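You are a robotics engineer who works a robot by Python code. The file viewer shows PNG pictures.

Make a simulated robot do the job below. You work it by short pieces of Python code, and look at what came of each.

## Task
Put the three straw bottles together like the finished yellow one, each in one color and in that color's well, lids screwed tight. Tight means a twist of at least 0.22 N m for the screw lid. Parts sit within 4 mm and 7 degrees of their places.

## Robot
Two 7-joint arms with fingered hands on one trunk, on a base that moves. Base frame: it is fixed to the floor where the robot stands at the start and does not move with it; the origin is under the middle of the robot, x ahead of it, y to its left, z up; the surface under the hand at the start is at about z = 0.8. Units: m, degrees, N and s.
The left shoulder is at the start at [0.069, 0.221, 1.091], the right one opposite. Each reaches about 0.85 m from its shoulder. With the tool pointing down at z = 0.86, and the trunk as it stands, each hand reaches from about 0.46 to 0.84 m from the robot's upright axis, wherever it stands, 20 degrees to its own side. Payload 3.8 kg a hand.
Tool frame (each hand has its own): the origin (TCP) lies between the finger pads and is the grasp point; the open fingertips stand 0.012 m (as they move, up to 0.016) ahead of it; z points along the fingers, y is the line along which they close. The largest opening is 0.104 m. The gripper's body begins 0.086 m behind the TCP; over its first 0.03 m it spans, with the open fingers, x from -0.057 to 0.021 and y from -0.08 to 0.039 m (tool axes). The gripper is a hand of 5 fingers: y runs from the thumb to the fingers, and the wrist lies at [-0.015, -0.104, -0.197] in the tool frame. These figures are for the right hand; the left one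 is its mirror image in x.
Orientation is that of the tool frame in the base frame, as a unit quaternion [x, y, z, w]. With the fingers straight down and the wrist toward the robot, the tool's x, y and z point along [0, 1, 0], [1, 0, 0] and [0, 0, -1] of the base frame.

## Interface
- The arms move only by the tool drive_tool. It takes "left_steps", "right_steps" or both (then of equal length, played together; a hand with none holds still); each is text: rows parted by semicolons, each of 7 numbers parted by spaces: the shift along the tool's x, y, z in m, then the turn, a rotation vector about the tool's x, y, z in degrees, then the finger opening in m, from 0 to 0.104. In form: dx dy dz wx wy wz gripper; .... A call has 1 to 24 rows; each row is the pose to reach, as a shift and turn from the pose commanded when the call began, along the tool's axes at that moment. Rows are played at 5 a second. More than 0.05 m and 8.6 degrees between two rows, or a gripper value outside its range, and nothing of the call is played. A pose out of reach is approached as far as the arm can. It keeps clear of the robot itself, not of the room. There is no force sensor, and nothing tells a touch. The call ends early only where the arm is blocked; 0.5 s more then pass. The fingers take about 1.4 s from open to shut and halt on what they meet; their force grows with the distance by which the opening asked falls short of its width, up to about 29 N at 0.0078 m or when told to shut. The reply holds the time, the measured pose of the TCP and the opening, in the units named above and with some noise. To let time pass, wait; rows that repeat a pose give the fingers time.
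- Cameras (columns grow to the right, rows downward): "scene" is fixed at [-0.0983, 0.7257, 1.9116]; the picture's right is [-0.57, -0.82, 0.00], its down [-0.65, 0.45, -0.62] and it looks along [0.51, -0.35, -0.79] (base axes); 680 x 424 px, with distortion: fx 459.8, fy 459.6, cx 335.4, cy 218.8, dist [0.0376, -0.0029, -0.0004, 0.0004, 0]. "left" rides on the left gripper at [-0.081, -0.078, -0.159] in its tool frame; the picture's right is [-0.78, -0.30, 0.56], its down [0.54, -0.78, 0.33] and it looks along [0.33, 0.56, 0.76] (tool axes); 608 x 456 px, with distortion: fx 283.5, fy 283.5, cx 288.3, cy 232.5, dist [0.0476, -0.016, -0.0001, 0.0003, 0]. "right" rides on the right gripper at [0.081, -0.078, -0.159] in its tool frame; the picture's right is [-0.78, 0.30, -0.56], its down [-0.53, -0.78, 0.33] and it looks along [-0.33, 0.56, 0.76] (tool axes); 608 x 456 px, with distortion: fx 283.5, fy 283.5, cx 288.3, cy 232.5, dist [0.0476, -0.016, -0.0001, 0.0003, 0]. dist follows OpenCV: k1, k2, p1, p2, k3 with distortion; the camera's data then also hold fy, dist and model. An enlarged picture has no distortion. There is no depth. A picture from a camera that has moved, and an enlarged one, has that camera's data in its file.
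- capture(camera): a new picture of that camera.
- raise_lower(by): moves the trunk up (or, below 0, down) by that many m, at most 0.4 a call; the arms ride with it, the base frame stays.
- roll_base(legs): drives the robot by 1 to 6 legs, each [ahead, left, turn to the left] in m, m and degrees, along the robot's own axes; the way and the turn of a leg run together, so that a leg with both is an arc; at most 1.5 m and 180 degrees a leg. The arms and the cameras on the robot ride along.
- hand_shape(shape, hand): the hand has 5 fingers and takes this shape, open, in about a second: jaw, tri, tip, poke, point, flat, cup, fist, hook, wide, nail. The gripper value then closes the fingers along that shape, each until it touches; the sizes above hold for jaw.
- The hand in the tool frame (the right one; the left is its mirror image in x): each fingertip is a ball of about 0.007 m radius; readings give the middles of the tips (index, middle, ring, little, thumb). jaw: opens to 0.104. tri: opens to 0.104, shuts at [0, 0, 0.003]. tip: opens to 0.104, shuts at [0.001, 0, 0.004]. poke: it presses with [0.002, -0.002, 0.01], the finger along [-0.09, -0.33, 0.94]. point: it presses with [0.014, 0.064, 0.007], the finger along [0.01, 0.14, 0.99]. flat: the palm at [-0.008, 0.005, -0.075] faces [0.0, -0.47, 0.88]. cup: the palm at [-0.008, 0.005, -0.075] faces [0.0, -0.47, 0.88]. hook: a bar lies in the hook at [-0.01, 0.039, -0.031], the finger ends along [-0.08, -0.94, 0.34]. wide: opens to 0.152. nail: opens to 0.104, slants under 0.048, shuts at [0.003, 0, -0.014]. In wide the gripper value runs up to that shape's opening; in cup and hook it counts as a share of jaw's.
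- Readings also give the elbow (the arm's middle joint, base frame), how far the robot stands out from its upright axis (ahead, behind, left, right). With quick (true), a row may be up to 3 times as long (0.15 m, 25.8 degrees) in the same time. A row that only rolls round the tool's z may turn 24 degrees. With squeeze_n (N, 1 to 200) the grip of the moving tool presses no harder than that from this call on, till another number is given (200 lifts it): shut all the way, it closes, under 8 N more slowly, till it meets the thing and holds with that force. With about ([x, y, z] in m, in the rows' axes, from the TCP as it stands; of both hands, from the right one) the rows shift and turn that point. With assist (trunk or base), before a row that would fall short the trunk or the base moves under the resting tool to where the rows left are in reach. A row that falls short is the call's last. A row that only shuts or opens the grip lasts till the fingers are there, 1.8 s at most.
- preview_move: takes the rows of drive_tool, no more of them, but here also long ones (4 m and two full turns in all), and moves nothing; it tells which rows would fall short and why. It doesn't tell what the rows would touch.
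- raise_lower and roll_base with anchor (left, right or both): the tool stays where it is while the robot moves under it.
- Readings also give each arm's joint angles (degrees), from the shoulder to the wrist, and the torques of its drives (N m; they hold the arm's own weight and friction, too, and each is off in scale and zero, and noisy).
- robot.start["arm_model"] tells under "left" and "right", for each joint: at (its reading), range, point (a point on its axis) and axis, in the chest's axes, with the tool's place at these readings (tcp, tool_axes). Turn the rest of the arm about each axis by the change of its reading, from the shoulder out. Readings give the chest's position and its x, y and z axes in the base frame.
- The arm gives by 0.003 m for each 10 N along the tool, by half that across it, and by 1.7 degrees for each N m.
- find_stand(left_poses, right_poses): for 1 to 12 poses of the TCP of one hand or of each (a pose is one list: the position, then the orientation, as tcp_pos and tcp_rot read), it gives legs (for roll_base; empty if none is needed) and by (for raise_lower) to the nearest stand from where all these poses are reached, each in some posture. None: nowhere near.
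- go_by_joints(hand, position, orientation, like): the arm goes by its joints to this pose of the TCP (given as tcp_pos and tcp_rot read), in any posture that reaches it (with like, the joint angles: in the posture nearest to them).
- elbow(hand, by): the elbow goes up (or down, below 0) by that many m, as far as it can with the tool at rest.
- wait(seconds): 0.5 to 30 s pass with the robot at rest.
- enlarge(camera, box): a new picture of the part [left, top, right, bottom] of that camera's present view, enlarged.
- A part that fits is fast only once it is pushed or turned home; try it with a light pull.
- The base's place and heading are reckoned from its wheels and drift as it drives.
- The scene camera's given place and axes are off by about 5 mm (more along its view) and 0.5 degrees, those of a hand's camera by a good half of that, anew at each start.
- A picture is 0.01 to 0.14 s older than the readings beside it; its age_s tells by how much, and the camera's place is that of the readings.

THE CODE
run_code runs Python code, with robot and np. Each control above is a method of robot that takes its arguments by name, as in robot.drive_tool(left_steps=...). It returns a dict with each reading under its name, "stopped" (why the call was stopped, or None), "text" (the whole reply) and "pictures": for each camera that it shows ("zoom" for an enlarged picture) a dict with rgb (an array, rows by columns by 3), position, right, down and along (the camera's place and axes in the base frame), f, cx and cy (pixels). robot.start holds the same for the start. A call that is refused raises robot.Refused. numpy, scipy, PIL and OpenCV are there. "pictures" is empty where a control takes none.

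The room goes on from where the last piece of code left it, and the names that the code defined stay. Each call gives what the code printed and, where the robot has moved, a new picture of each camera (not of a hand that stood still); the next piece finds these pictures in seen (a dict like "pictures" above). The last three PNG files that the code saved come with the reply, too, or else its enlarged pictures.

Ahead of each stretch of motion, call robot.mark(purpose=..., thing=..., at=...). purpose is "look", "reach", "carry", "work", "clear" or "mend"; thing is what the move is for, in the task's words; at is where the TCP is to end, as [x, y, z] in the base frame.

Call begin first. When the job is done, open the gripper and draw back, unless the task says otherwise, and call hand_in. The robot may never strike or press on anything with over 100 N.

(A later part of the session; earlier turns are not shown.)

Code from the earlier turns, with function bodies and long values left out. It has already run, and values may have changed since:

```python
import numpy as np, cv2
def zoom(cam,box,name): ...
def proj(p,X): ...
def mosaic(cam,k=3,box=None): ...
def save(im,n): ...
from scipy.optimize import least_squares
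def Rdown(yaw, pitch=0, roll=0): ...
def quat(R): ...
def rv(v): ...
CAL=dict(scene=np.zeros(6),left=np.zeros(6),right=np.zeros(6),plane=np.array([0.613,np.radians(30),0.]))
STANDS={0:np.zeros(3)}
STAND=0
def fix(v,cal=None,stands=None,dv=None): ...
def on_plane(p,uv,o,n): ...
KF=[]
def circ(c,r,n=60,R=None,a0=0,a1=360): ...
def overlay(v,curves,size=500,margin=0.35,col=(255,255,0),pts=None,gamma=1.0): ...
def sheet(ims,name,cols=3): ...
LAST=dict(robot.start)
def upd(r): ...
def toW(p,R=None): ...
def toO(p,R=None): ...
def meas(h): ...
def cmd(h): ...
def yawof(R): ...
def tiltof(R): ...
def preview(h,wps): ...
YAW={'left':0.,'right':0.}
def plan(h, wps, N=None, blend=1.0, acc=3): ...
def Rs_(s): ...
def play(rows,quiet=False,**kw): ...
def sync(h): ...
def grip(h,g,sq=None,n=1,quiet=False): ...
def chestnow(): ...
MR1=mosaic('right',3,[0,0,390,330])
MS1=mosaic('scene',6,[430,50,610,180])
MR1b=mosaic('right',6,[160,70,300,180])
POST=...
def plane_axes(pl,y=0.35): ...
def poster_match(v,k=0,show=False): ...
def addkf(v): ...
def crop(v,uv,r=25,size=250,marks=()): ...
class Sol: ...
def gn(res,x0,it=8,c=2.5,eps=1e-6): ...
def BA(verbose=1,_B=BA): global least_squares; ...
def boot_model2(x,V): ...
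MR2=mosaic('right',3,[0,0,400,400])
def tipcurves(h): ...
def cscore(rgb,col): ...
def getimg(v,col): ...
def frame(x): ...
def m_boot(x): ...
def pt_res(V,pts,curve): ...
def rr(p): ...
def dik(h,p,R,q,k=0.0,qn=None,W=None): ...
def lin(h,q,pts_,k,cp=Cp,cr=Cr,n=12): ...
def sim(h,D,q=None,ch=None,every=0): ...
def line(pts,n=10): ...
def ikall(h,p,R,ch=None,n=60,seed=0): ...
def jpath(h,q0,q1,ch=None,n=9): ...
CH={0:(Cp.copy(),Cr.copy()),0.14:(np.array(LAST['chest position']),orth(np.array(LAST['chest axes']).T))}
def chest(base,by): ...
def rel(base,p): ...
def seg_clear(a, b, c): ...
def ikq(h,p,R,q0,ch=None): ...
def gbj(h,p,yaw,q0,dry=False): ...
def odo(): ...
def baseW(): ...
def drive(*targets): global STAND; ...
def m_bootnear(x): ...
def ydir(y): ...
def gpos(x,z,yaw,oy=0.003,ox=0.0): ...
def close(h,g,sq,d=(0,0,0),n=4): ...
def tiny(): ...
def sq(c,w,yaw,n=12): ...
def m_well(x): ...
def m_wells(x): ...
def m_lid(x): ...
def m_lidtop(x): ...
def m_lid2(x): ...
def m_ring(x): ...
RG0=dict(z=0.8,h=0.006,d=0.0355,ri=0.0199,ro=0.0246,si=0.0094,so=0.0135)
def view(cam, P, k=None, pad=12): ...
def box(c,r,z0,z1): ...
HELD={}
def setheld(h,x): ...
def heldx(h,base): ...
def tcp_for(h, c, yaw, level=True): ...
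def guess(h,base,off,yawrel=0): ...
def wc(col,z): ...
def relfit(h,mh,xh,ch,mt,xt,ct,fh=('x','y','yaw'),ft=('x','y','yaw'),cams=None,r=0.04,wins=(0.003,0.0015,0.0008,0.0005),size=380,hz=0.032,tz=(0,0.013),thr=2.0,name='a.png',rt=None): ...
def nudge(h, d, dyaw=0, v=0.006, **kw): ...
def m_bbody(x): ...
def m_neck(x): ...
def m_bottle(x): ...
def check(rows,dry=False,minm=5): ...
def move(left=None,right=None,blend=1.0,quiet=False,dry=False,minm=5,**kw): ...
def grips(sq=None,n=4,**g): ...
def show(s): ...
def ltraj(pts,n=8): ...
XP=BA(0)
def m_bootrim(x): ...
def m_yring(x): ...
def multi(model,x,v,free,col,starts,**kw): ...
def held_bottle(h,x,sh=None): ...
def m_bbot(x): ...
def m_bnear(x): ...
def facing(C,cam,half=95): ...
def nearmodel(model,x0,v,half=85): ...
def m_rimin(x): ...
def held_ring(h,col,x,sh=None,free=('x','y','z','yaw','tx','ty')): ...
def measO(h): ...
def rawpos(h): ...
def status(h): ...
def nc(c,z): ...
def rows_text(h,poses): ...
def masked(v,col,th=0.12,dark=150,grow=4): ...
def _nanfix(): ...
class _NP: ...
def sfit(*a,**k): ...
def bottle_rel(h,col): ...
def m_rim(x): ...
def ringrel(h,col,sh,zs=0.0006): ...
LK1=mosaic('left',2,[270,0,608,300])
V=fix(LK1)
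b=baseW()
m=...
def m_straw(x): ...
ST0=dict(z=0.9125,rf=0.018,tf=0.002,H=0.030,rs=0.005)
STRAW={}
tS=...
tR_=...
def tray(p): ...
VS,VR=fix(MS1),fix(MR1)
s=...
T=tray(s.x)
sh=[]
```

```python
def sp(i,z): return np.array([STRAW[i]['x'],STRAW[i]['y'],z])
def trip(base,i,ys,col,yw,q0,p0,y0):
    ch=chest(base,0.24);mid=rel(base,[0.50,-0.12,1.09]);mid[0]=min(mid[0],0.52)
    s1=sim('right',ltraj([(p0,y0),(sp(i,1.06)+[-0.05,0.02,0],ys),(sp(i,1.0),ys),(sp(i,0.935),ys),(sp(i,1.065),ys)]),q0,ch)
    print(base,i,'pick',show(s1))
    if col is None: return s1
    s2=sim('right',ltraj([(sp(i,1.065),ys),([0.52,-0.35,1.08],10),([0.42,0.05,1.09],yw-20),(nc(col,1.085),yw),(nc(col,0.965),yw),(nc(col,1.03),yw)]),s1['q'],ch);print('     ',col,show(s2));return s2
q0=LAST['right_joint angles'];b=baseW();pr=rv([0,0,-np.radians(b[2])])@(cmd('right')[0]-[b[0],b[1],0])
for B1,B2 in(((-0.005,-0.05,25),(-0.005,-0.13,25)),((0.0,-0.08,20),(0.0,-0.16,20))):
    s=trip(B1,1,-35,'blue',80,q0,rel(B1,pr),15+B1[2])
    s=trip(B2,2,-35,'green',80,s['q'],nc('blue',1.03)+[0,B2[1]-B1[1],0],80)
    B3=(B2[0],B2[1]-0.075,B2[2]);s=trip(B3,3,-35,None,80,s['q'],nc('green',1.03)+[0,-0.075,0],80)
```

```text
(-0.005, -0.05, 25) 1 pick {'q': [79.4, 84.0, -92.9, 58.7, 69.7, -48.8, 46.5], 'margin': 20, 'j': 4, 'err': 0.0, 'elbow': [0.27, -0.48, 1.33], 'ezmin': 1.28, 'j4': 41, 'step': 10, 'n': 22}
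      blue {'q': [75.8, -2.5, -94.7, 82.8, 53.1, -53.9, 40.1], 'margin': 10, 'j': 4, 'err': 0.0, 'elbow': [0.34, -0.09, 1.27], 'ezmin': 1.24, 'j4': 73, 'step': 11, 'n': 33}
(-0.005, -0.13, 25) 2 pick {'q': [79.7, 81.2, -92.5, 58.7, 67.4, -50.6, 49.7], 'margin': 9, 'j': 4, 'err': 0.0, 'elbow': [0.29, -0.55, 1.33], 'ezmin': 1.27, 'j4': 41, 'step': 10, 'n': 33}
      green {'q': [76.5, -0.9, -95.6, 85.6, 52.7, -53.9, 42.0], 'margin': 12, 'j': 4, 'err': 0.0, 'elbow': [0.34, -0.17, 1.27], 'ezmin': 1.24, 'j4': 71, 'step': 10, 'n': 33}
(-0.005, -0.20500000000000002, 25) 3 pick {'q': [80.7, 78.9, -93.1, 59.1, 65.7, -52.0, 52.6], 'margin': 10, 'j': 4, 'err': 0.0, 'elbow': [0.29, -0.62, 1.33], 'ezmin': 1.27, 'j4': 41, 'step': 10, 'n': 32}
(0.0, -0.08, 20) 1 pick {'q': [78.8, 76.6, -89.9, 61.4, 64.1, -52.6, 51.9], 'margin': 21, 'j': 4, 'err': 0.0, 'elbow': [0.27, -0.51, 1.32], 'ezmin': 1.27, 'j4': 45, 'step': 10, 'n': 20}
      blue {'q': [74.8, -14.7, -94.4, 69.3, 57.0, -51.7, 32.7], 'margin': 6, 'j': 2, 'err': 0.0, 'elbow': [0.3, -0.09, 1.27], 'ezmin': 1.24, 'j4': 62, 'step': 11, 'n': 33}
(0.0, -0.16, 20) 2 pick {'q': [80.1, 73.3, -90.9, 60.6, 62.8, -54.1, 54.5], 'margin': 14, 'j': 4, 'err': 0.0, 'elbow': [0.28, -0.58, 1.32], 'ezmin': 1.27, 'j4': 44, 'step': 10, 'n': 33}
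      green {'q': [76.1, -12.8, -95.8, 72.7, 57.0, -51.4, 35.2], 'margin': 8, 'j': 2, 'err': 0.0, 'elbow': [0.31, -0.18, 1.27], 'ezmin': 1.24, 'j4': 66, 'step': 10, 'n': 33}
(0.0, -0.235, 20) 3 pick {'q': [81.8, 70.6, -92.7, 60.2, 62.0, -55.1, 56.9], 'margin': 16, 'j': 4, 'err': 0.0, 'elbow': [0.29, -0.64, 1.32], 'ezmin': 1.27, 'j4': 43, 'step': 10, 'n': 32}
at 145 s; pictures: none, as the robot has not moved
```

```python
sync('left')
move(left=[dict(d=[0,0,0.04],v=0.025),dict(p=[0.26,0.48,1.04],yaw=-100,tilt=(0,0),g=0.066),dict(p=[0.36,0.58,1.05],yaw=-60)])
B1=(-0.005,-0.05,25)
robot.mark(purpose='reach',thing='first straw',at=[float(a) for a in sp(1,0.935)])
drive(B1);status('left');status('right')
def reloc(*specs):
    for h,bx in specs:
        v=mosaic(h,3,bx);v['stand']=STAND;print(h,addkf(v))
    KF[:]=[v for v in KF if any(m is not None for m in v['pm'])]
    if not any(v['stand']==STAND for v in KF): print('no landmark');return
    v=KF[-1];K=[v for v in KF if v['stand']==STAND]
    def res(x):
        S={**STANDS,STAND:x[:3]};r=[(x[:3]-s0)/[0.01,0.01,0.02]]
        for j,v in enumerate(K):
            dv=x[3+6*j:9+6*j];r.append(dv/np.r_[[0.0008]*3,[np.radians(0.08)]*3]);V=fix(v,None,S,dv)
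            for k,Q in enumerate(POST):
                m=v['pm'][k]
                if m is None: continue
                o,a,b=plane_axes(CAL[Q['key']],Q['y']);e=(proj(V,on_plane(fix(Q['T']),m[0],o,np.cross(a,b)))-m[1])*850/v['f'];r.append(e.ravel()/0.3*min(1,np.sqrt(40/len(e))))
        return np.concatenate(r)
    s0=STANDS[STAND].copy();s=gn(res,np.r_[s0,np.zeros(6*len(K))]);STANDS[STAND]=s.x[:3]
    for j,v in enumerate(K): v['dv']=s.x[3+6*j:9+6*j]
    print('stand',s.x[:2].round(4),np.degrees(s.x[2]).round(2),'base',baseW(),'rms',np.sqrt((s.fun**2).mean()).round(2))
    for h in('left','right'): sync(h)
tiny()
```

```text
left p [0.3603 0.5815 1.0519] yaw -59.7 tilt [ 0.1 -0.4] err [0.3 1.5 1.9] raw [0.6 1.7 2.6] g 0.0654 
   q [22, 65, -21, 96, 95, -69, -49] tq [13.9, 10.01, 7.23, 2.33, 0.31, 0.53, -0.13]
[[0.0185, -0.3139, 24.91]] stopped in leg 1: the robot was blocked (the scanner: something stands in the base's way); the commanded pose is now the measured one base [-0.033   0.0202 19.8919] [] 154.0
left p [0.2743 0.4844 1.0523] yaw -39.8 tilt [ 0.2 -0.3] err [0. 0. 0.] raw [1.6 0.7 0.1] g 0.0654 
   q [22, 65, -21, 96, 95, -69, -50] tq [14.13, 10.78, 7.4, 3.0, 0.39, 0.48, -0.03]
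right p [ 0.4621 -0.0311  1.0687] yaw 35.2 tilt [-0.1 -0.1] err [0. 0. 0.] raw [ 0.6  1.  -0.3] g 0.041 
   q [77, 73, -91, 123, 53, -52, 46] tq [13.18, 2.38, 5.95, -0.05, -0.31, 0.37, 0.15]
at 154 s; pictures: scene, right, left, t.png
```

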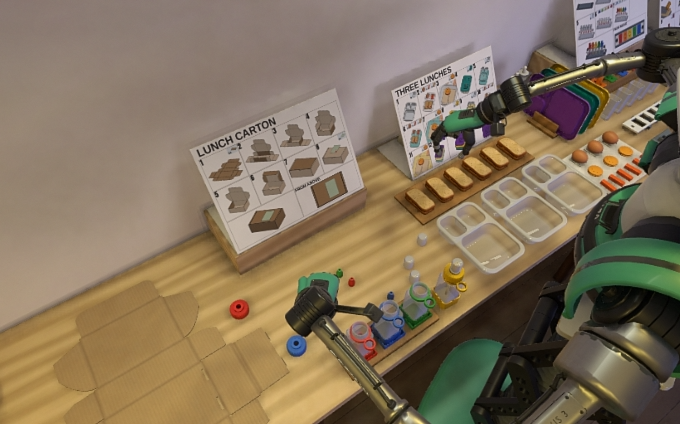

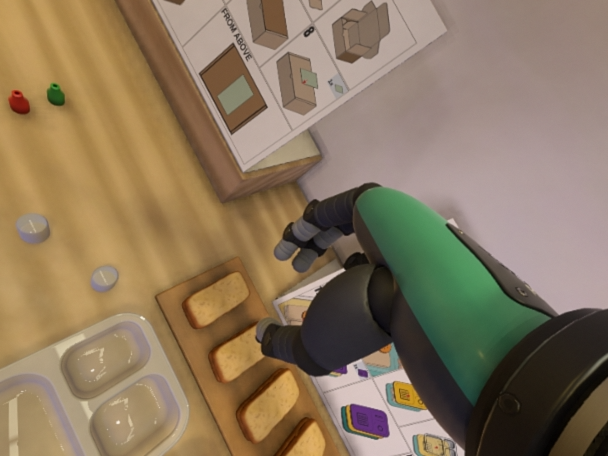

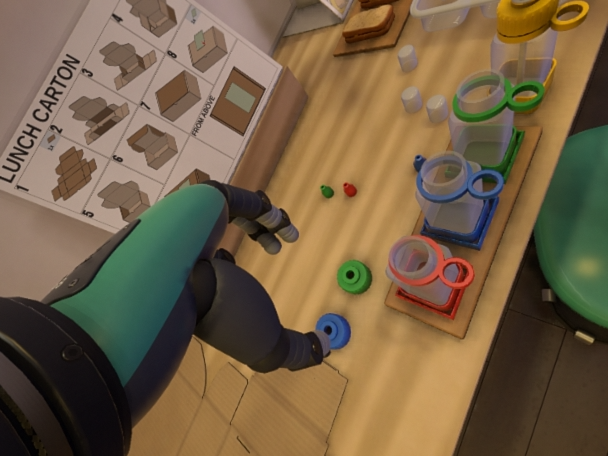

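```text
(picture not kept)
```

```python
import inspect
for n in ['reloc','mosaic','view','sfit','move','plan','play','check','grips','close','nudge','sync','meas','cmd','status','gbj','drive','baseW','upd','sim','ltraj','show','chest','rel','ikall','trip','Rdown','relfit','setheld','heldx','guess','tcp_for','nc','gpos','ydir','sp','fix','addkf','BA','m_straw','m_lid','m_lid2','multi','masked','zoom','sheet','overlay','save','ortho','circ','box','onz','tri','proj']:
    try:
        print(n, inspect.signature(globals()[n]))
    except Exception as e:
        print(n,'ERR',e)
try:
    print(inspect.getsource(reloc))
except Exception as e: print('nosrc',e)
print(STAND, STANDS)
print(baseW())
status()
```

```text
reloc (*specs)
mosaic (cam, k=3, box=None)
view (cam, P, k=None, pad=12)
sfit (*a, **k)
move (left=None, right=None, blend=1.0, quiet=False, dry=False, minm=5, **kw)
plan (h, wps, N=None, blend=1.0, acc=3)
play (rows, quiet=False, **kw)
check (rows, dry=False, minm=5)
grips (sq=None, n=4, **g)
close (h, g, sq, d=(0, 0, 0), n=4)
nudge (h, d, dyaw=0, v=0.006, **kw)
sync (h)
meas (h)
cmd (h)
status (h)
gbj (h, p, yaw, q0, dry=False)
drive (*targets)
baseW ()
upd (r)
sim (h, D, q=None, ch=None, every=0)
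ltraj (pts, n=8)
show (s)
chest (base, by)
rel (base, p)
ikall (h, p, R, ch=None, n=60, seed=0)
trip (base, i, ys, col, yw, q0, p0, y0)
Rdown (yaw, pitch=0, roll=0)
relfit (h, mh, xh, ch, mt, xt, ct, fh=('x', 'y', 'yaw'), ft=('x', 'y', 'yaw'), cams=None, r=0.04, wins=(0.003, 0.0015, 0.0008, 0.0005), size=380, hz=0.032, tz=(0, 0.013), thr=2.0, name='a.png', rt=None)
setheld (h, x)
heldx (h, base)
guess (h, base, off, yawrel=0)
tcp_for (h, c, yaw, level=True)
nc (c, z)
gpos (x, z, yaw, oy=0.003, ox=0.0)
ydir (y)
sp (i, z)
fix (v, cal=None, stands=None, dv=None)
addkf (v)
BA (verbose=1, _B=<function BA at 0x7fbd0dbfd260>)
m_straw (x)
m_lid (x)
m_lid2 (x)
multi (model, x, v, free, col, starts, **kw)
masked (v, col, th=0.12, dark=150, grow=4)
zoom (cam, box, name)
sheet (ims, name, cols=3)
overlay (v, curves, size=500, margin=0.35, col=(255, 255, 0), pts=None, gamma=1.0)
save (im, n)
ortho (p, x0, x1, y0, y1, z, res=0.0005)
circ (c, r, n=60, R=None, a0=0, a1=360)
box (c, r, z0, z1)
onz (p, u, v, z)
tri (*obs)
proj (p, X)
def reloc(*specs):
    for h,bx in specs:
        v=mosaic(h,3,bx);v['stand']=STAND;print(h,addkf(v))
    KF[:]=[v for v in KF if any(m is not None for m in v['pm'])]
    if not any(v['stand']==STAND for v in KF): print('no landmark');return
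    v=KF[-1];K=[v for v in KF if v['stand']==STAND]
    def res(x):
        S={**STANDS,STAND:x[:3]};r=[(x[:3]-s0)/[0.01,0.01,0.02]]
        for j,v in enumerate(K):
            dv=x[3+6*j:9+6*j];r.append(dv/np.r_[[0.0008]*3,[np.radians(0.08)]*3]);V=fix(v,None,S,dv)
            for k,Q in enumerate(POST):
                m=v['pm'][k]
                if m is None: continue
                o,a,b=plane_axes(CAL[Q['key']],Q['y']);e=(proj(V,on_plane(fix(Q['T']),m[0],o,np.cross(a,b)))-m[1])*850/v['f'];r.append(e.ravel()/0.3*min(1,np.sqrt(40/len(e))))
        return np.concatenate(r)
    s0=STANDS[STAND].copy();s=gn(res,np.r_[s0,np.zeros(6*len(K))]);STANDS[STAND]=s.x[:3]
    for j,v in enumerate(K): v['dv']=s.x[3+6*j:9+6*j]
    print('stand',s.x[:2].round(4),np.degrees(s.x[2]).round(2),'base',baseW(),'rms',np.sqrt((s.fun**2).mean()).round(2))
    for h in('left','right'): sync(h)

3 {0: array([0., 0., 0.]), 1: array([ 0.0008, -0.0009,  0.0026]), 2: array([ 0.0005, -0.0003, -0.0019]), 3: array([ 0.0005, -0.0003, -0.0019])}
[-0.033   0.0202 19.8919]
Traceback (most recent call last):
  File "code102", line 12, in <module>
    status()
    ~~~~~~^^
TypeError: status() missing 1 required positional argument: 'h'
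at 154 s; pictures: none, as the robot has not moved
```

```python
reloc(('right',[180,0,460,200]),('left',[0,0,300,240]))
a=robot.capture(camera='scene')['pictures']['scene'];save(a,'a.png')
b=robot.capture(camera='left')['pictures']['left'];save(b,'b.png')
c=robot.capture(camera='right')['pictures']['right'];save(c,'c.png')
print(robot.capture(camera='scene')['text'])
```

```text
right [42, 0]
left [141, 0]
stand [0.     0.0008] -0.17 base [-0.0334  0.0213 19.8305] rms 0.29
taken
at 154 s; pictures: a.png, b.png, c.png
```

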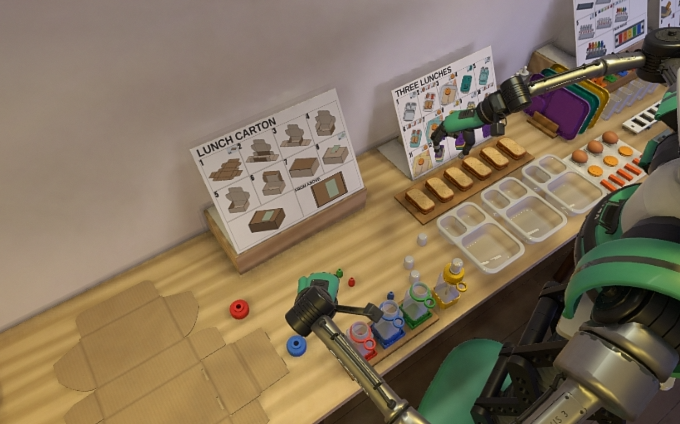

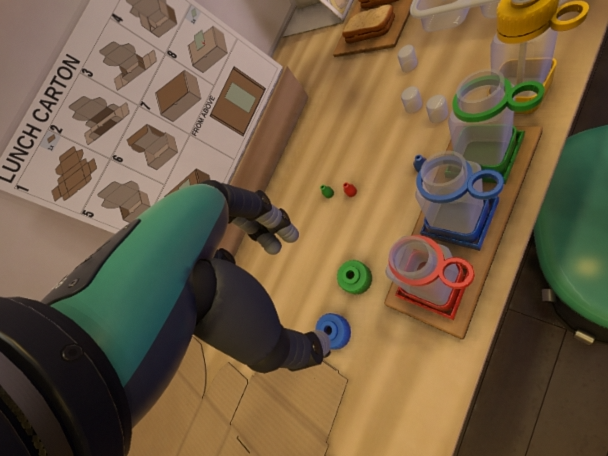

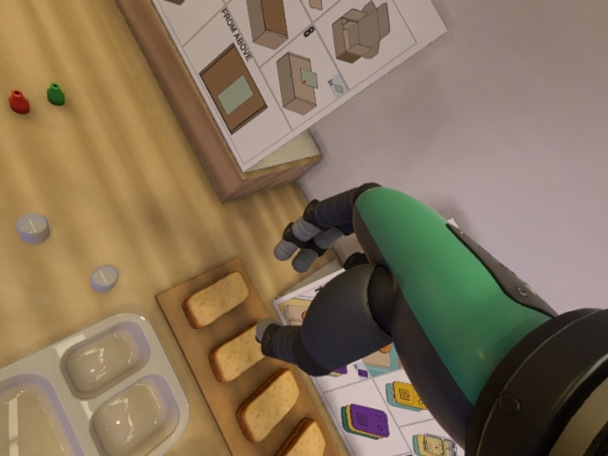

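```python
print(LAST['text'])
zoom('scene',[400,250,680,424],'a.png')
zoom('left',[430,100,608,400],'b.png')
print(CH.keys())
```

```text
clock: 154.0
left_tcp_pos: [0.2745, 0.4858, 1.0524]
left_tcp_rot: [0.905, 0.425, -0.001, 0.0]
left_grip_width: 0.0654
left_shape: tri
left_fingertips: [[-0.0088, 0.0403, 0.0025], [0.0083, 0.0403, 0.0036], [0.0248, -0.0079, -0.0567], [0.0358, -0.0089, -0.0621], [-0.0007, -0.0411, 0.0032]]
left_joint angles: [22.0, 65.2, -21.3, 96.1, 94.8, -69.2, -49.5]
left_joint torques: [14.13, 10.78, 7.4, 3.0, 0.39, 0.48, -0.03]
left_elbow: [-0.1195, 0.503, 1.2338]
right_tcp_pos: [0.4623, -0.029, 1.0684]
right_tcp_rot: [0.459, 0.888, 0.001, 0.002]
right_grip_width: 0.041
right_shape: tri
right_fingertips: [[0.0095, 0.0275, 0.004], [-0.0096, 0.0264, 0.0038], [-0.0258, -0.0073, -0.0552], [-0.0364, -0.0081, -0.0617], [0.0002, -0.0275, 0.0033]]
right_joint angles: [77.2, 73.0, -90.6, 122.7, 53.3, -52.5, 46.3]
right_joint torques: [13.18, 2.38, 5.95, -0.05, -0.31, 0.37, 0.15]
right_elbow: [0.2494, -0.3997, 1.3195]
trunk travel left (down, up): [-0.417, 0.039]
robot x, y, heading: [-0.0335, 0.0204, 20.0]
stands out: [0.515, 0.386, 0.553, 0.559]
chest position: [-0.0595, 0.0095, 1.348]
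chest axes: [[0.9384, 0.3456, -0.0051], [-0.3456, 0.9384, 0.0], [0.0047, 0.0018, 1.0]]
stopped in leg 1: the robot was blocked (the scanner: something stands in the base's way); the commanded pose is now the measured one
dict_keys([0, 0.14, 0.24])
at 154 s; pictures: a.png, b.png
```

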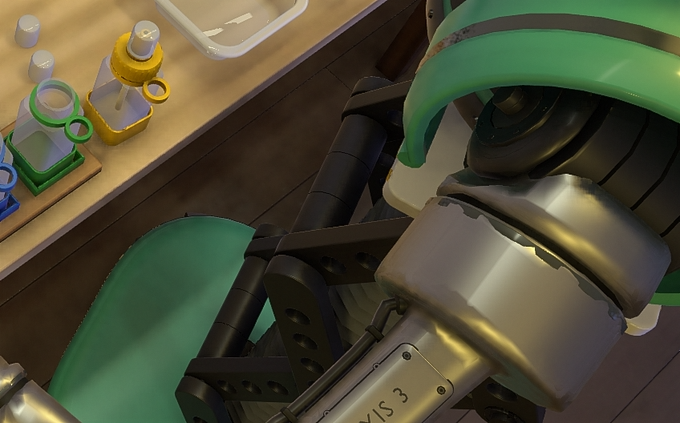

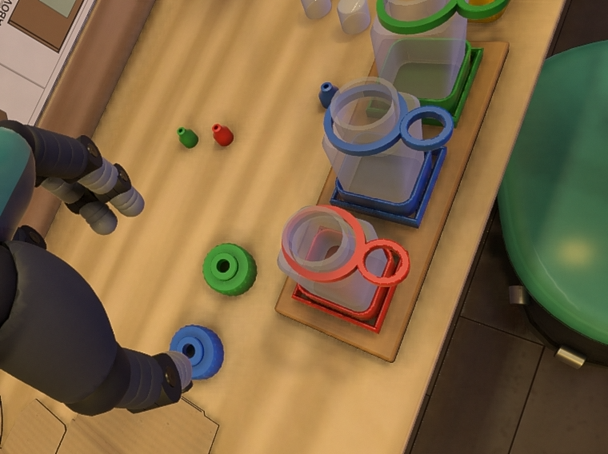

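```python
v=mosaic('scene',4,[440,250,680,424]);v['stand']=STAND;V=fix(v);save(v,'a.png');print(v['rgb'].shape)
def pose(p,yaw,pitch=0):
    pO,RO=toO(np.array(p),Rdown(yaw,pitch));return [float(a) for a in pO]+list(quat(RO))
for i in (1,2,3):
    print(i,robot.find_stand(right_poses=[pose(sp(i,0.935),-35),pose(sp(i,1.065),-35)])['text'])
print(robot.find_stand(right_poses=[pose(sp(1,0.935),-35),pose(sp(1,1.065),-35),pose(nc('green',0.965),70),pose(nc('green',1.085),70)])['text'])
```

```text
(692, 953, 3)
1 legs: [[-0.075, -0.225, 0.0], [0.0, 0.0, 15.0]]
by: -0.2
2 legs: [[-0.075, -0.3, 0.0], [0.0, 0.0, 15.0]]
by: -0.3
3 legs: [[-0.15, -0.375, 0.0], [0.0, 0.0, 30.0]]
by: -0.2
legs: [[-0.075, -0.225, 0.0], [0.0, 0.0, 30.0]]
by: -0.2
at 154 s; pictures: scene, a.png
```

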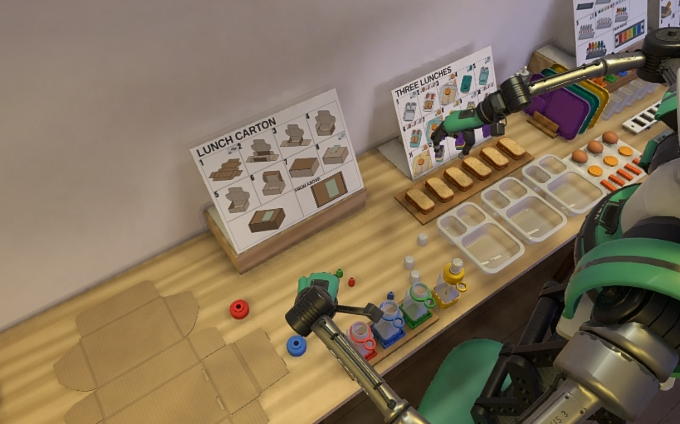

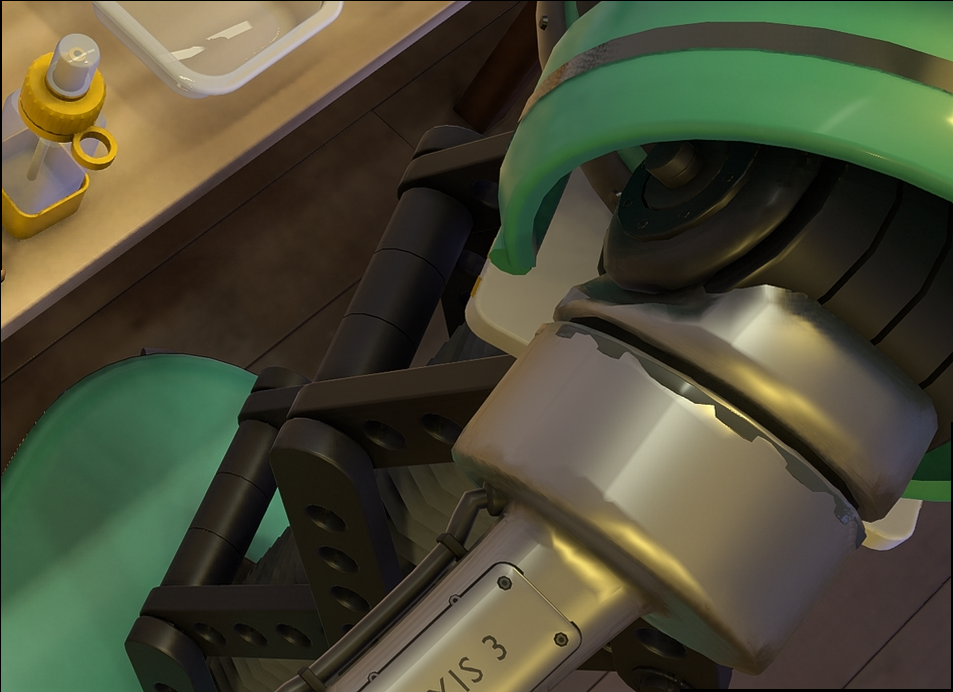

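```python
from scipy.optimize import least_squares
b=baseW()
for nm,(L,Rr) in dict(upper=((276,450),(420,145)),lower=((128,640),(256,380))).items():
    f=lambda x:np.r_[proj(V,rel(b,[x[0],x[1],x[2]]))[0]-L,proj(V,rel(b,[x[0],-x[1],x[2]]))[0]-Rr]
    s=least_squares(f,[0.09,0.14,0.7]);print(nm,s.x.round(3),s.fun.round(1),rel(b,[s.x[0],-s.x[1],s.x[2]]).round(3))
for k in CH: print(k,CH[k][0].round(3),CH[k][1].round(3).tolist())
for L in ([-0.075,-0.225,15],[-0.075,-0.3,15],[-0.15,-0.375,30],[-0.075,-0.225,30]): print(rel(b,[L[0],L[1],0]).round(3),b[2]+L[2])
```

```text
upper [0.091 0.123 0.863] [-1.8 -0.9  2.   1. ] [ 0.094 -0.064  0.863]
lower [0.092 0.123 0.489] [-1.3 -0.6  1.4  0.7] [ 0.095 -0.063  0.489]
0 [ 0.03  -0.     1.099] [[0.978, 0.0, 0.206], [0.0, 1.0, 0.0], [-0.206, -0.0, 0.978]]
0.14 [-0.014  0.     1.243] [[0.998, 0.0, 0.055], [0.0, 1.0, 0.0], [-0.055, 0.0, 0.998]]
0.24 [-0.026  0.002  1.342] [[1.0, 0.002, 0.006], [-0.002, 1.0, -0.0], [-0.006, 0.0, 1.0]]
[-0.028 -0.216  0.   ] 34.83054480041541
[-0.002 -0.286  0.   ] 34.83054480041541
[-0.047 -0.382  0.   ] 49.83054480041541
[-0.028 -0.216  0.   ] 49.83054480041541
at 154 s; pictures: none, as the robot has not moved
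```

```python
pics=[]
def walk(o,nm,d=0):
    if isinstance(o,dict):
        if 'rgb' in o and 'position' in o:
            if not any(o is p for _,p in pics): pics.append((nm,o))
        elif d<3:
            for k,x in o.items(): walk(x,nm+'.'+str(k),d+1)
    elif isinstance(o,(list,tuple)) and d<3 and len(o)<200:
        for k,x in enumerate(o): walk(x,nm+'.'+str(k),d+1)
for k,x in list(globals().items()):
    if not k.startswith('__') and k!='pics': walk(x,k)
walk(robot.start,'start')
for nm,p in pics:
    ins=[]
    for X in ([-0.25,-0.45,0.1],[0,-0.4,0.1],[0.3,-0.3,0.1]):
        u=proj(p,X)[0];fw=(np.array(X)-p['position'])@p['along']>0
        ins.append(int(fw and 0<u[0]<p['rgb'].shape[1] and 0<u[1]<p['rgb'].shape[0]))
    if any(ins): print(nm,p.get('cam'),np.round(p['position'],2),p['rgb'].shape,ins)
s=robot.start['pictures']['scene']['rgb'];save(cv2.resize((255*(s[130:,380:]/255.)**0.6).astype(np.uint8),None,fx=3,fy=3,interpolation=cv2.INTER_CUBIC),'a.png')
save((255*(v['rgb']/255.)**0.5).astype(np.uint8),'b.png')
```

```text
seen.scene None [-0.1   0.73  1.91] (424, 680, 3) [1, 1, 1]
seen.right None [ 0.35 -0.01  1.23] (456, 608, 3) [1, 0, 0]
seen.left None [0.16 0.47 1.21] (456, 608, 3) [0, 0, 1]
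v scene [-0.1   0.73  1.91] (692, 953, 3) [1, 1, 1]
z1 None [-0.1   0.73  1.91] (423, 680, 3) [0, 0, 1]
z6 None [0.4  0.12 1.25] (454, 608, 3) [0, 0, 1]
S0 None [-0.1   0.73  1.91] (424, 680, 3) [1, 1, 1]
L0 None [0.31 0.38 1.25] (456, 608, 3) [0, 1, 0]
R0 None [0.4  0.12 1.25] (456, 608, 3) [0, 0, 1]
zA None [-0.1   0.73  1.91] (423, 680, 3) [0, 0, 1]
MS0 scene [-0.1   0.73  1.91] (1531, 1951, 3) [1, 1, 1]
MR0 right [0.4  0.12 1.25] (1357, 1804, 3) [0, 0, 1]
a None [-0.1   0.73  1.91] (424, 680, 3) [1, 1, 1]
KF.5 right [ 0.34 -0.15  1.2 ] (1357, 1804, 3) [0, 0, 1]
rs.0.pictures.left None [0.31 0.38 1.25] (456, 608, 3) [0, 1, 0]
rs.1.pictures.left None [0.31 0.38 1.25] (456, 608, 3) [0, 1, 0]
rs.2.pictures.left None [0.31 0.38 1.25] (456, 608, 3) [0, 1, 0]
rs.3.pictures.left None [0.31 0.38 1.25] (456, 608, 3) [0, 1, 0]
rs.4.pictures.left None [0.31 0.38 1.25] (456, 608, 3) [0, 1, 0]
rs.5.pictures.left None [0.31 0.38 1.25] (456, 608, 3) [0, 1, 0]
MS6 scene [-0.1   0.73  1.91] (1167, 1763, 3) [0, 0, 1]
MS2 scene [-0.1   0.73  1.91] (1168, 1320, 3) [0, 0, 1]
c None [ 0.35 -0.01  1.23] (456, 608, 3) [1, 0, 0]
MS7 scene [-0.1   0.73  1.91] (868, 1018, 3) [0, 0, 1]
V scene [-0.09  0.72  1.91] (692, 953, 3) [1, 1, 1]
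MS9 scene [-0.1   0.73  1.91] (1168, 1620, 3) [0, 0, 1]
vl left [0.16 0.5  1.13] (731, 679, 3) [0, 1, 1]
VL left [0.13 0.5  1.  ] (456, 608, 3) [1, 1, 1]
data.left.4.0 None [0.17 0.41 1.13] (456, 608, 3) [1, 1, 1]
data.left.5.0 None [0.17 0.41 1.13] (456, 608, 3) [1, 1, 1]
data.right.3.0 None [0.48 0.28 1.01] (456, 608, 3) [1, 1, 1]
data.right.4.0 None [0.48 0.28 1.01] (456, 608, 3) [1, 1, 1]
LK1 left [0.21 0.53 1.12] (596, 673, 3) [1, 1, 1]
at 154 s; pictures: a.png, b.png
```

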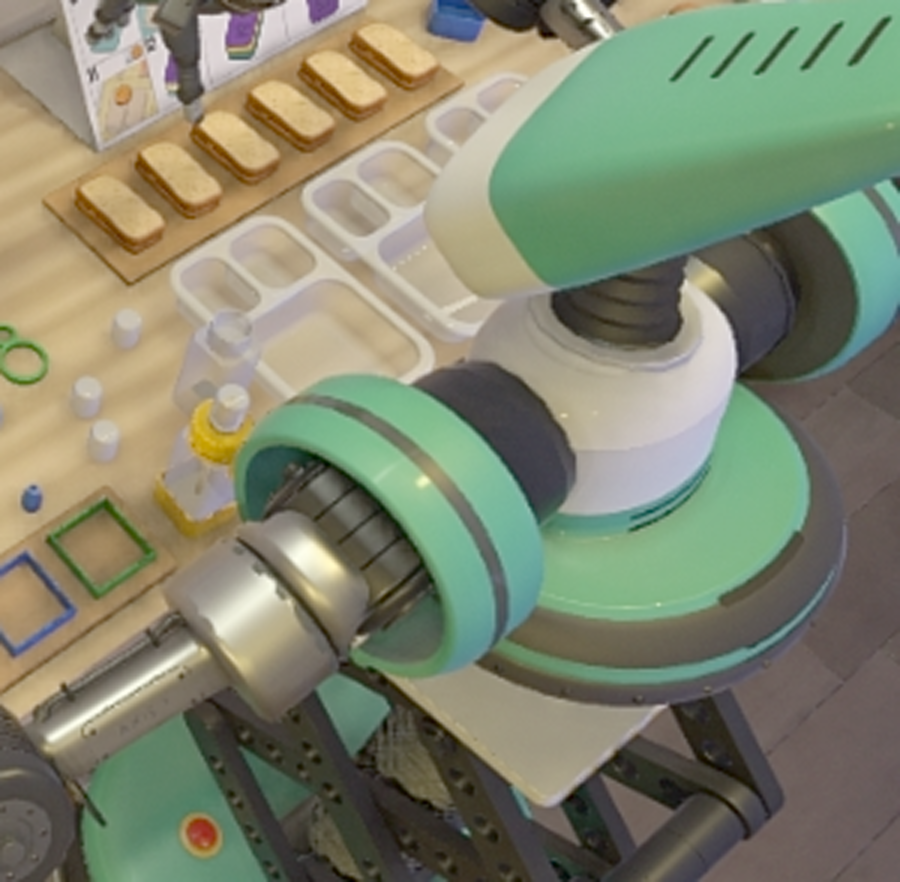

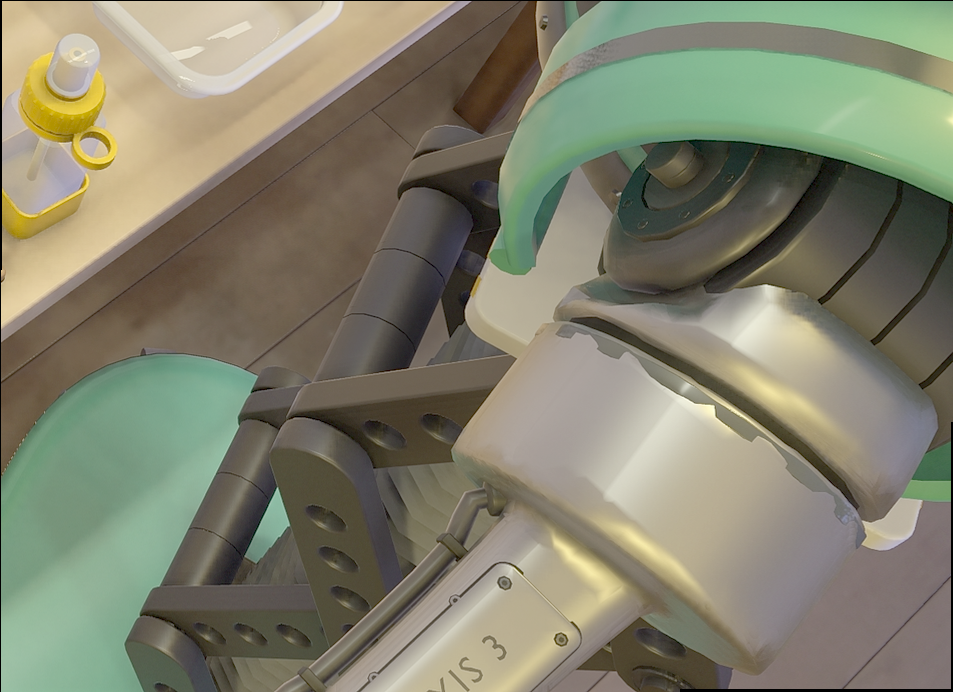

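```python
def trip2(base,by,i,ys,col,yw,q0,p0,y0,pr=True):
    ch=chest(base,by)
    s1=sim('right',ltraj([(p0,y0),(sp(i,1.06)+[-0.05,0.02,0],ys),(sp(i,1.0),ys),(sp(i,0.935),ys)]),q0,ch)
    s1b=sim('right',ltraj([(sp(i,0.935),ys),(sp(i,1.065),ys)]),s1['q'],ch)
    f=lambda s:'m%d j%d e%.3f j4 %d st %d ez %.2f q%s'%(s['margin'],s['j'],s['err'],s['j4'],s['step'],s['ezmin'],s['q'].round().astype(int).tolist())
    print(base,by,i,ys,'\n    pick',f(s1),'| lift',f(s1b))
    if col is None: return s1b
    s2=sim('right',ltraj([(sp(i,1.065),ys),([0.54,-0.35,1.08],10),([0.44,0.05,1.09],yw-20),(nc(col,1.085),yw),(nc(col,0.965),yw),(nc(col,1.03),yw)]),s1b['q'],ch);print('    ',col,f(s2));return s2
q0=LAST['right_joint angles'];b=baseW()
for by in (0.24,0.19,0.14):
  for y1 in (-0.08,-0.12,-0.16):
    B1=(-0.04,y1,20);p0=meas('right')[0]+[-0.007,y1-b[1],by-0.24]
    s=trip2(B1,by,1,-30,'blue',85,q0,p0,35)
```

```text
(-0.04, -0.08, 20) 0.24 1 -30 
    pick m8 j4 e0.013 j4 10 st 16 ez 1.24 q[63, 46, -88, 10, 94, -33, 19] | lift m0 j1 e1.160 j4 2 st 328 ez 1.09 q[170, 85, -147, 65, -108, 48, -123]
     blue m0 j3 e0.025 j4 55 st 10 ez 1.30 q[94, -18, -117, 63, -87, 32, -159]
(-0.04, -0.12, 20) 0.24 1 -30 
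    pick m22 j4 e0.000 j4 28 st 12 ez 1.25 q[64, 52, -88, 28, 75, -35, 40] | lift m36 j4 e0.000 j4 38 st 6 ez 1.28 q[80, 67, -89, 51, 67, -51, 45]
     blue m0 j2 e0.075 j4 35 st 11 ez 1.24 q[74, -23, -91, 44, 71, -47, 7]
(-0.04, -0.16, 20) 0.24 1 -30 
    pick m22 j4 e0.000 j4 39 st 11 ez 1.26 q[66, 54, -90, 39, 65, -38, 53] | lift m44 j4 e0.000 j4 46 st 5 ez 1.28 q[79, 66, -88, 58, 62, -55, 52]
     blue m0 j2 e1.223 j4 2 st 344 ez 1.16 q[-66, -23, -147, 2, -164, -115, 172]
(-0.04, -0.08, 20) 0.19 1 -30 
    pick m20 j4 e0.000 j4 34 st 11 ez 1.23 q[70, 60, -86, 34, 76, -39, 35] | lift m38 j4 e0.000 j4 40 st 4 ez 1.25 q[85, 70, -85, 48, 69, -56, 35]
     blue m9 j2 e0.000 j4 63 st 11 ez 1.21 q[82, -12, -91, 67, 70, -52, 19]
(-0.04, -0.12, 20) 0.19 1 -30 
    pick m20 j4 e0.000 j4 45 st 10 ez 1.23 q[71, 63, -88, 45, 67, -42, 47] | lift m48 j4 e0.000 j4 50 st 4 ez 1.25 q[84, 70, -85, 56, 64, -58, 44]
     blue m0 j2 e0.026 j4 45 st 11 ez 1.21 q[81, -23, -89, 50, 72, -51, 11]
(-0.04, -0.16, 20) 0.19 1 -30 
    pick m20 j4 e0.000 j4 52 st 9 ez 1.24 q[71, 63, -89, 52, 61, -45, 56] | lift m54 j6 e0.000 j4 56 st 4 ez 1.25 q[84, 70, -84, 62, 61, -61, 50]
     blue m0 j2 e0.194 j4 26 st 29 ez 1.22 q[82, -23, -91, 29, 82, -49, 0]
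(-0.04, -0.08, 20) 0.14 1 -30 
    pick m18 j4 e0.000 j4 46 st 9 ez 1.20 q[75, 68, -84, 46, 70, -46, 38] | lift m47 j4 e0.000 j4 49 st 4 ez 1.21 q[90, 72, -80, 51, 66, -63, 34]
     blue m11 j2 e0.000 j4 65 st 11 ez 1.19 q[88, -12, -87, 70, 72, -57, 20]
(-0.04, -0.12, 20) 0.14 1 -30 
    pick m19 j4 e0.000 j4 54 st 8 ez 1.20 q[76, 69, -85, 54, 64, -49, 48] | lift m50 j6 e0.000 j4 57 st 4 ez 1.21 q[89, 72, -80, 59, 62, -65, 41]
     blue m0 j2 e0.000 j4 51 st 11 ez 1.19 q[88, -22, -86, 54, 75, -56, 13]
(-0.04, -0.16, 20) 0.14 1 -30 
    pick m19 j4 e0.000 j4 60 st 8 ez 1.20 q[77, 68, -86, 60, 60, -52, 55] | lift m47 j6 e0.000 j4 62 st 4 ez 1.21 q[89, 71, -81, 64, 60, -68, 47]
     blue m0 j2 e0.138 j4 35 st 12 ez 1.19 q[90, -23, -87, 35, 82, -54, 4]
at 154 s; pictures: none, as the robot has not moved
```

```python
def simch(h,p,yaw,q,path):
    for base,by in path:
        s=sim(h,np.array([np.r_[p,yaw,0,0,0]]),q,chest(base,by));q=s['q']
    return s
b=baseW();pl=meas('left')[0]
for by in (0.19,0.17):
    B1=(-0.04,-0.075,20);p0=meas('right')[0]+[-0.007,B1[1]-b[1],by-0.24]
    s=trip2(B1,by,1,-30,'blue',85,q0,p0,35)
    for y2 in(-0.14,-0.16):
        s2=trip2((-0.04,y2,20),by,2,-30,'green',85,s['q'],nc('blue',1.03)+[0,y2-B1[1],0],85)
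    for y3 in(-0.22,-0.25):
        s3=trip2((-0.04,y3,20),by,3,-30,None,85,s2['q'],nc('green',1.03)+[0,y3-y2,0],85)
    path=[(b,z) for z in np.linspace(0.24,by,4)]+[(x,by) for x in np.linspace(b,B1,8)]
    print('left',show(simch('left',pl,-40,LAST['left_joint angles'],path)))
```

```text
(-0.04, -0.075, 20) 0.19 1 -30 
    pick m20 j4 e0.000 j4 32 st 12 ez 1.23 q[69, 60, -86, 32, 78, -39, 32] | lift m37 j4 e0.000 j4 39 st 4 ez 1.24 q[85, 70, -85, 47, 70, -55, 34]
     blue m10 j2 e0.000 j4 62 st 11 ez 1.22 q[82, -11, -91, 69, 69, -52, 20]
(-0.04, -0.14, 20) 0.19 2 -30 
    pick m18 j4 e0.000 j4 22 st 13 ez 1.22 q[71, 53, -88, 22, 82, -39, 28] | lift m30 j4 e0.000 j4 32 st 5 ez 1.24 q[88, 66, -91, 42, 72, -54, 34]
     green m16 j2 e0.000 j4 59 st 12 ez 1.23 q[85, -6, -94, 78, 70, -51, 25]
(-0.04, -0.16, 20) 0.19 2 -30 
    pick m18 j4 e0.000 j4 32 st 12 ez 1.23 q[72, 57, -91, 32, 76, -40, 37] | lift m37 j4 e0.000 j4 39 st 4 ez 1.25 q[88, 66, -90, 47, 69, -56, 38]
     green m11 j2 e0.000 j4 62 st 11 ez 1.22 q[84, -10, -93, 71, 71, -51, 22]
(-0.04, -0.22, 20) 0.19 3 -30 
    pick m19 j4 e0.000 j4 25 st 13 ez 1.23 q[73, 52, -93, 25, 81, -39, 34] | lift m32 j4 e0.000 j4 34 st 5 ez 1.25 q[91, 63, -95, 43, 72, -54, 38]
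(-0.04, -0.25, 20) 0.19 3 -30 
    pick m20 j2 e0.000 j4 35 st 11 ez 1.23 q[75, 55, -96, 35, 74, -41, 45] | lift m39 j4 e0.000 j4 41 st 4 ez 1.25 q[91, 64, -94, 49, 68, -57, 44]
left {'q': [37.8, 63.1, -20.7, 77.4, 96.8, -83.8, -60.5], 'margin': 31, 'j': 6, 'err': 0.0, 'elbow': [-0.09, 0.42, 1.19], 'ezmin': 1.19, 'j4': 77, 'step': 0, 'n': 1}
(-0.04, -0.075, 20) 0.17 1 -30 
    pick m19 j4 e0.000 j4 38 st 11 ez 1.22 q[72, 63, -86, 38, 74, -42, 35] | lift m41 j4 e0.000 j4 43 st 4 ez 1.23 q[87, 70, -83, 49, 68, -58, 34]
     blue m11 j2 e0.000 j4 64 st 11 ez 1.20 q[85, -11, -89, 70, 70, -54, 20]
(-0.04, -0.14, 20) 0.17 2 -30 
    pick m17 j4 e0.000 j4 31 st 12 ez 1.22 q[74, 59, -89, 31, 78, -41, 33] | lift m35 j4 e0.000 j4 37 st 4 ez 1.23 q[90, 67, -89, 44, 70, -57, 33]
     green m16 j2 e0.000 j4 60 st 12 ez 1.22 q[87, -6, -92, 79, 71, -53, 25]
(-0.04, -0.16, 20) 0.17 2 -30 
    pick m17 j4 e0.000 j4 38 st 11 ez 1.22 q[75, 60, -91, 38, 73, -42, 40] | lift m41 j4 e0.000 j4 43 st 4 ez 1.24 q[90, 67, -88, 49, 68, -58, 38]
     green m12 j2 e0.000 j4 63 st 11 ez 1.21 q[87, -10, -92, 72, 72, -53, 22]
(-0.04, -0.22, 20) 0.17 3 -30 
    pick m18 j4 e0.000 j4 33 st 12 ez 1.22 q[77, 57, -94, 33, 77, -42, 38] | lift m37 j4 e0.000 j4 39 st 4 ez 1.24 q[93, 64, -93, 45, 71, -57, 37]
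(-0.04, -0.25, 20) 0.17 3 -30 
    pick m20 j4 e0.000 j4 41 st 10 ez 1.22 q[78, 58, -95, 41, 71, -44, 47] | lift m43 j4 e0.000 j4 45 st 4 ez 1.24 q[93, 65, -93, 51, 67, -59, 43]
left {'q': [39.8, 63.9, -20.1, 78.4, 97.3, -85.8, -58.9], 'margin': 29, 'j': 6, 'err': 0.0, 'elbow': [-0.08, 0.42, 1.18], 'ezmin': 1.18, 'j4': 78, 'step': 0, 'n': 1}
at 154 s; pictures: none, as the robot has not moved
```

```python
def drive(*targets,**kw):
    global STAND
    b=baseW();legs=[]
    for t in targets:
        d=rv([0,0,-np.radians(b[2])])[:2,:2]@(np.array(t[:2])-b[:2]);th=np.radians(t[2]-b[2])
        V=np.eye(2) if abs(th)<1e-4 else np.array([[np.sin(th),-(1-np.cos(th))],[1-np.cos(th),np.sin(th)]])/th
        a=np.linalg.solve(V,d);legs.append([round(float(a[0]),4),round(float(a[1]),4),round(float(np.degrees(th)),2)]);b=np.array(t,float)
    b0=baseW();r=upd(robot.roll_base(legs=legs,**kw));n=max(STANDS)+1;STANDS[n]=STANDS[STAND].copy();STAND=n
    for h in('left','right'):
        if kw.get('anchor') not in(h,'both'): YAW[h]+=baseW()[2]-b0[2]
        sync(h)
    print(legs,r['stopped'],'base',baseW(),[l for l in r['text'].split('\n') if ':' not in l],LAST['clock'])
robot.mark(purpose='reach',thing='first straw',at=[0.689,-0.561,0.935])
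r=upd(robot.raise_lower(by=-0.07,anchor='both'));print(r['stopped'],r['trunk travel left (down, up)'],r['chest position'])
for h in('left','right'): sync(h)
drive((-0.04,-0.075,baseW()[2]),anchor='left')
for h in('left','right'): status(h)
```

```text
None [-0.347, 0.109] [-0.0532, 0.0137, 1.2772]
[[-0.0389, -0.0883, 0.0]] None base [-0.0423 -0.0783 20.1305] [] 158.5
left p [0.2721 0.4859 1.0519] yaw -39.7 tilt [ 0.1 -0.2] err [0. 0. 0.] raw [-0.8 -0.6  0. ] g 0.0654 
   q [40, 63, -20, 78, 96, -86, -59] tq [15.09, 10.3, 6.8, 3.16, 0.44, 0.42, -0.03]
right p [ 0.4532 -0.1267  1.0682] yaw 35.1 tilt [-0.2 -0.2] err [0. 0. 0.] raw [ 0.1 -0.6 -0.1] g 0.041 
   q [86, 76, -86, 127, 64, -61, 42] tq [12.49, 0.96, 5.82, -0.95, -0.38, 0.39, 0.19]
at 159 s; pictures: scene, right
```

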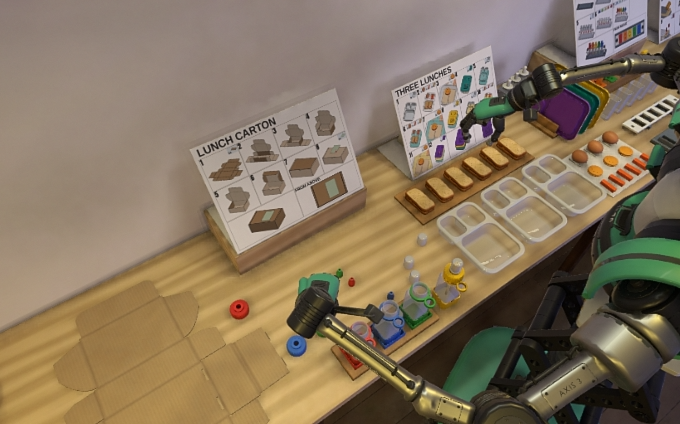

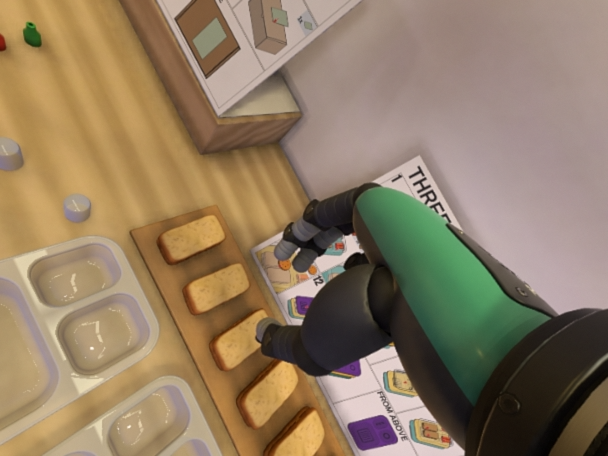

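```python
reloc(('right',[150,0,420,150]),('right',[380,140,520,330]),('left',[0,0,300,240]))
move(right=[dict(p=[0.56,-0.42,1.06],yaw=-10),dict(p=sp(1,1.02)+[-0.02,0.005,0],yaw=-30,g=0.036),dict(p=sp(1,0.975),v=0.025)],squeeze_n=5)
v=view('right',box(sp(1,0),0.03,0.91,0.95)+box(sp(2,0),0.03,0.91,0.95));sh=[]
x=sfit(m_straw,STRAW[1],[v],['x','y'],'white',(0.003,0.0015,0.0008),show=sh,size=450)
vs=view('scene',box(sp(1,0),0.03,0.91,0.95))
sheet(sh+[overlay(vs,[circ(sp(1,0.9177),0.0175)],450,3)],'a.png');print(x)
```

```text
right [15, 0]
right [0, 0]
left [141, 0]
stand [-0.0001  0.0013] -0.25 base [-0.0425 -0.0778 20.0471] rms 0.28
right p [ 0.689  -0.5613  0.9741] yaw -30.1 tilt [-0.1 -0.3] err [-0.3 -0.3 -0.9] raw [-0.9 -1.9 -1. ] g 0.0369 
   q [75, 65, -84, 40, 72, -46, 34] tq [14.9, 5.27, 2.93, -1.62, -0.31, 0.57, 0.17]
x 0.6897±0.1, y -0.5597±0.1 | inl 32/70
{'z': 0.9177917721402638, 'rf': 0.0175, 'tf': 0.003, 'H': 0.025, 'rs': 0.006, 'x': 0.689731445468914, 'y': -0.5597113468063095}
at 162 s; pictures: scene, right, a.png
```

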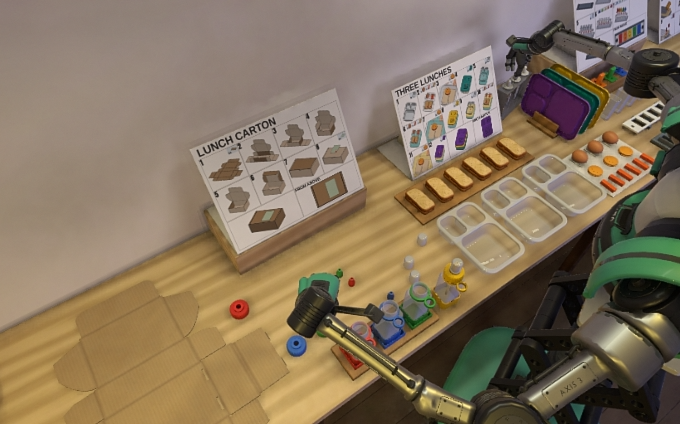

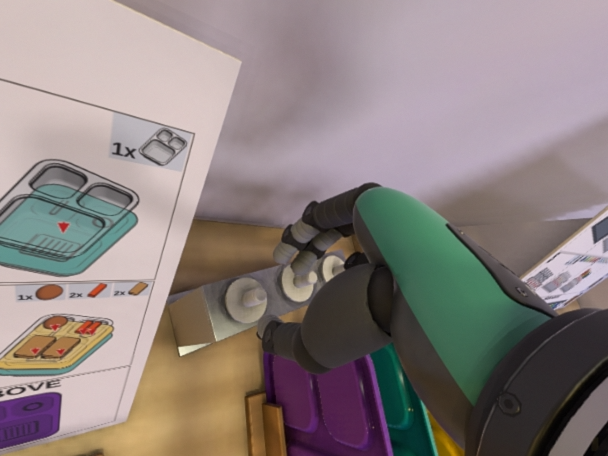

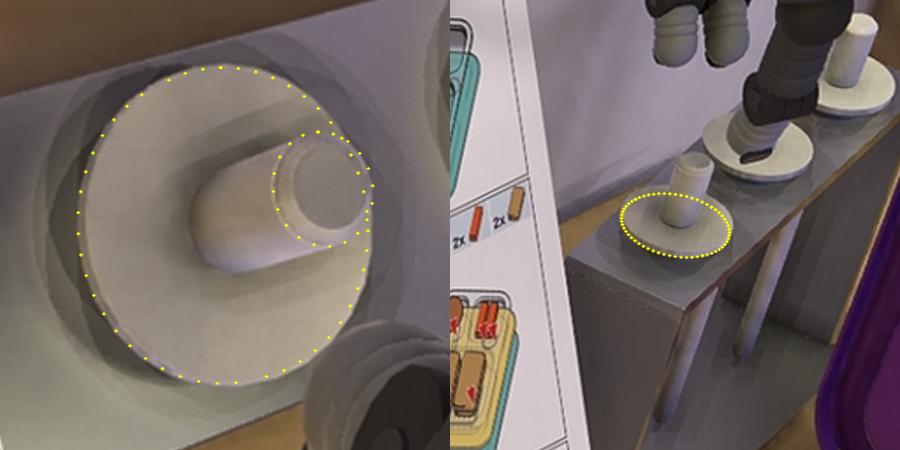

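```python
STRAW[1]=x
move(right=[dict(p=gpos(x,0.9375,-30,oy=-0.001),v=0.015)])
close('right',0.0,8)
v=view('right',box(sp(1,0),0.03,0.91,0.95));sh=[]
x1=sfit(m_straw,x,[v],['x','y'],'white',(0.002,0.0015,0.0008),show=sh,size=450)
vs=view('scene',box(sp(1,0),0.03,0.91,0.95))
sheet(sh+[overlay(vs,[circ(sp(1,0.9177),0.0175)],450,3)],'a.png');setheld('right',x1)
```

```text
right p [ 0.6888 -0.5583  0.9383] yaw -30.0 tilt [-0.  -0.3] err [-0.1  1.   0.8] raw [0.3 0.  0.9] g 0.0369 
   q [70, 61, -83, 35, 73, -42, 34] tq [15.11, 5.98, 2.67, -2.36, -0.17, 0.61, 0.15]
right p [ 0.6889 -0.5583  0.9379] yaw -30.0 tilt [-0.  -0.3] err [0.  0.9 0.4] raw [0.5 0.  0.5] g 0.0093 
   q [70, 61, -83, 35, 73, -42, 34] tq [15.65, 6.25, 2.78, -2.07, -0.15, 0.42, 0.18]
   tips [[0.0092, 0.0084, 0.0037], [-0.0074, 0.0101, 0.0031], [0.0008, -0.0104, 0.0017]]
x 0.6893±0.1, y -0.5578±0.1 | inl 33/70
in hand [ 0.8  0.1 20.1] axis [-0.3  0. ] yaw rel 30.0
at 167 s; pictures: scene, right, a.png
```

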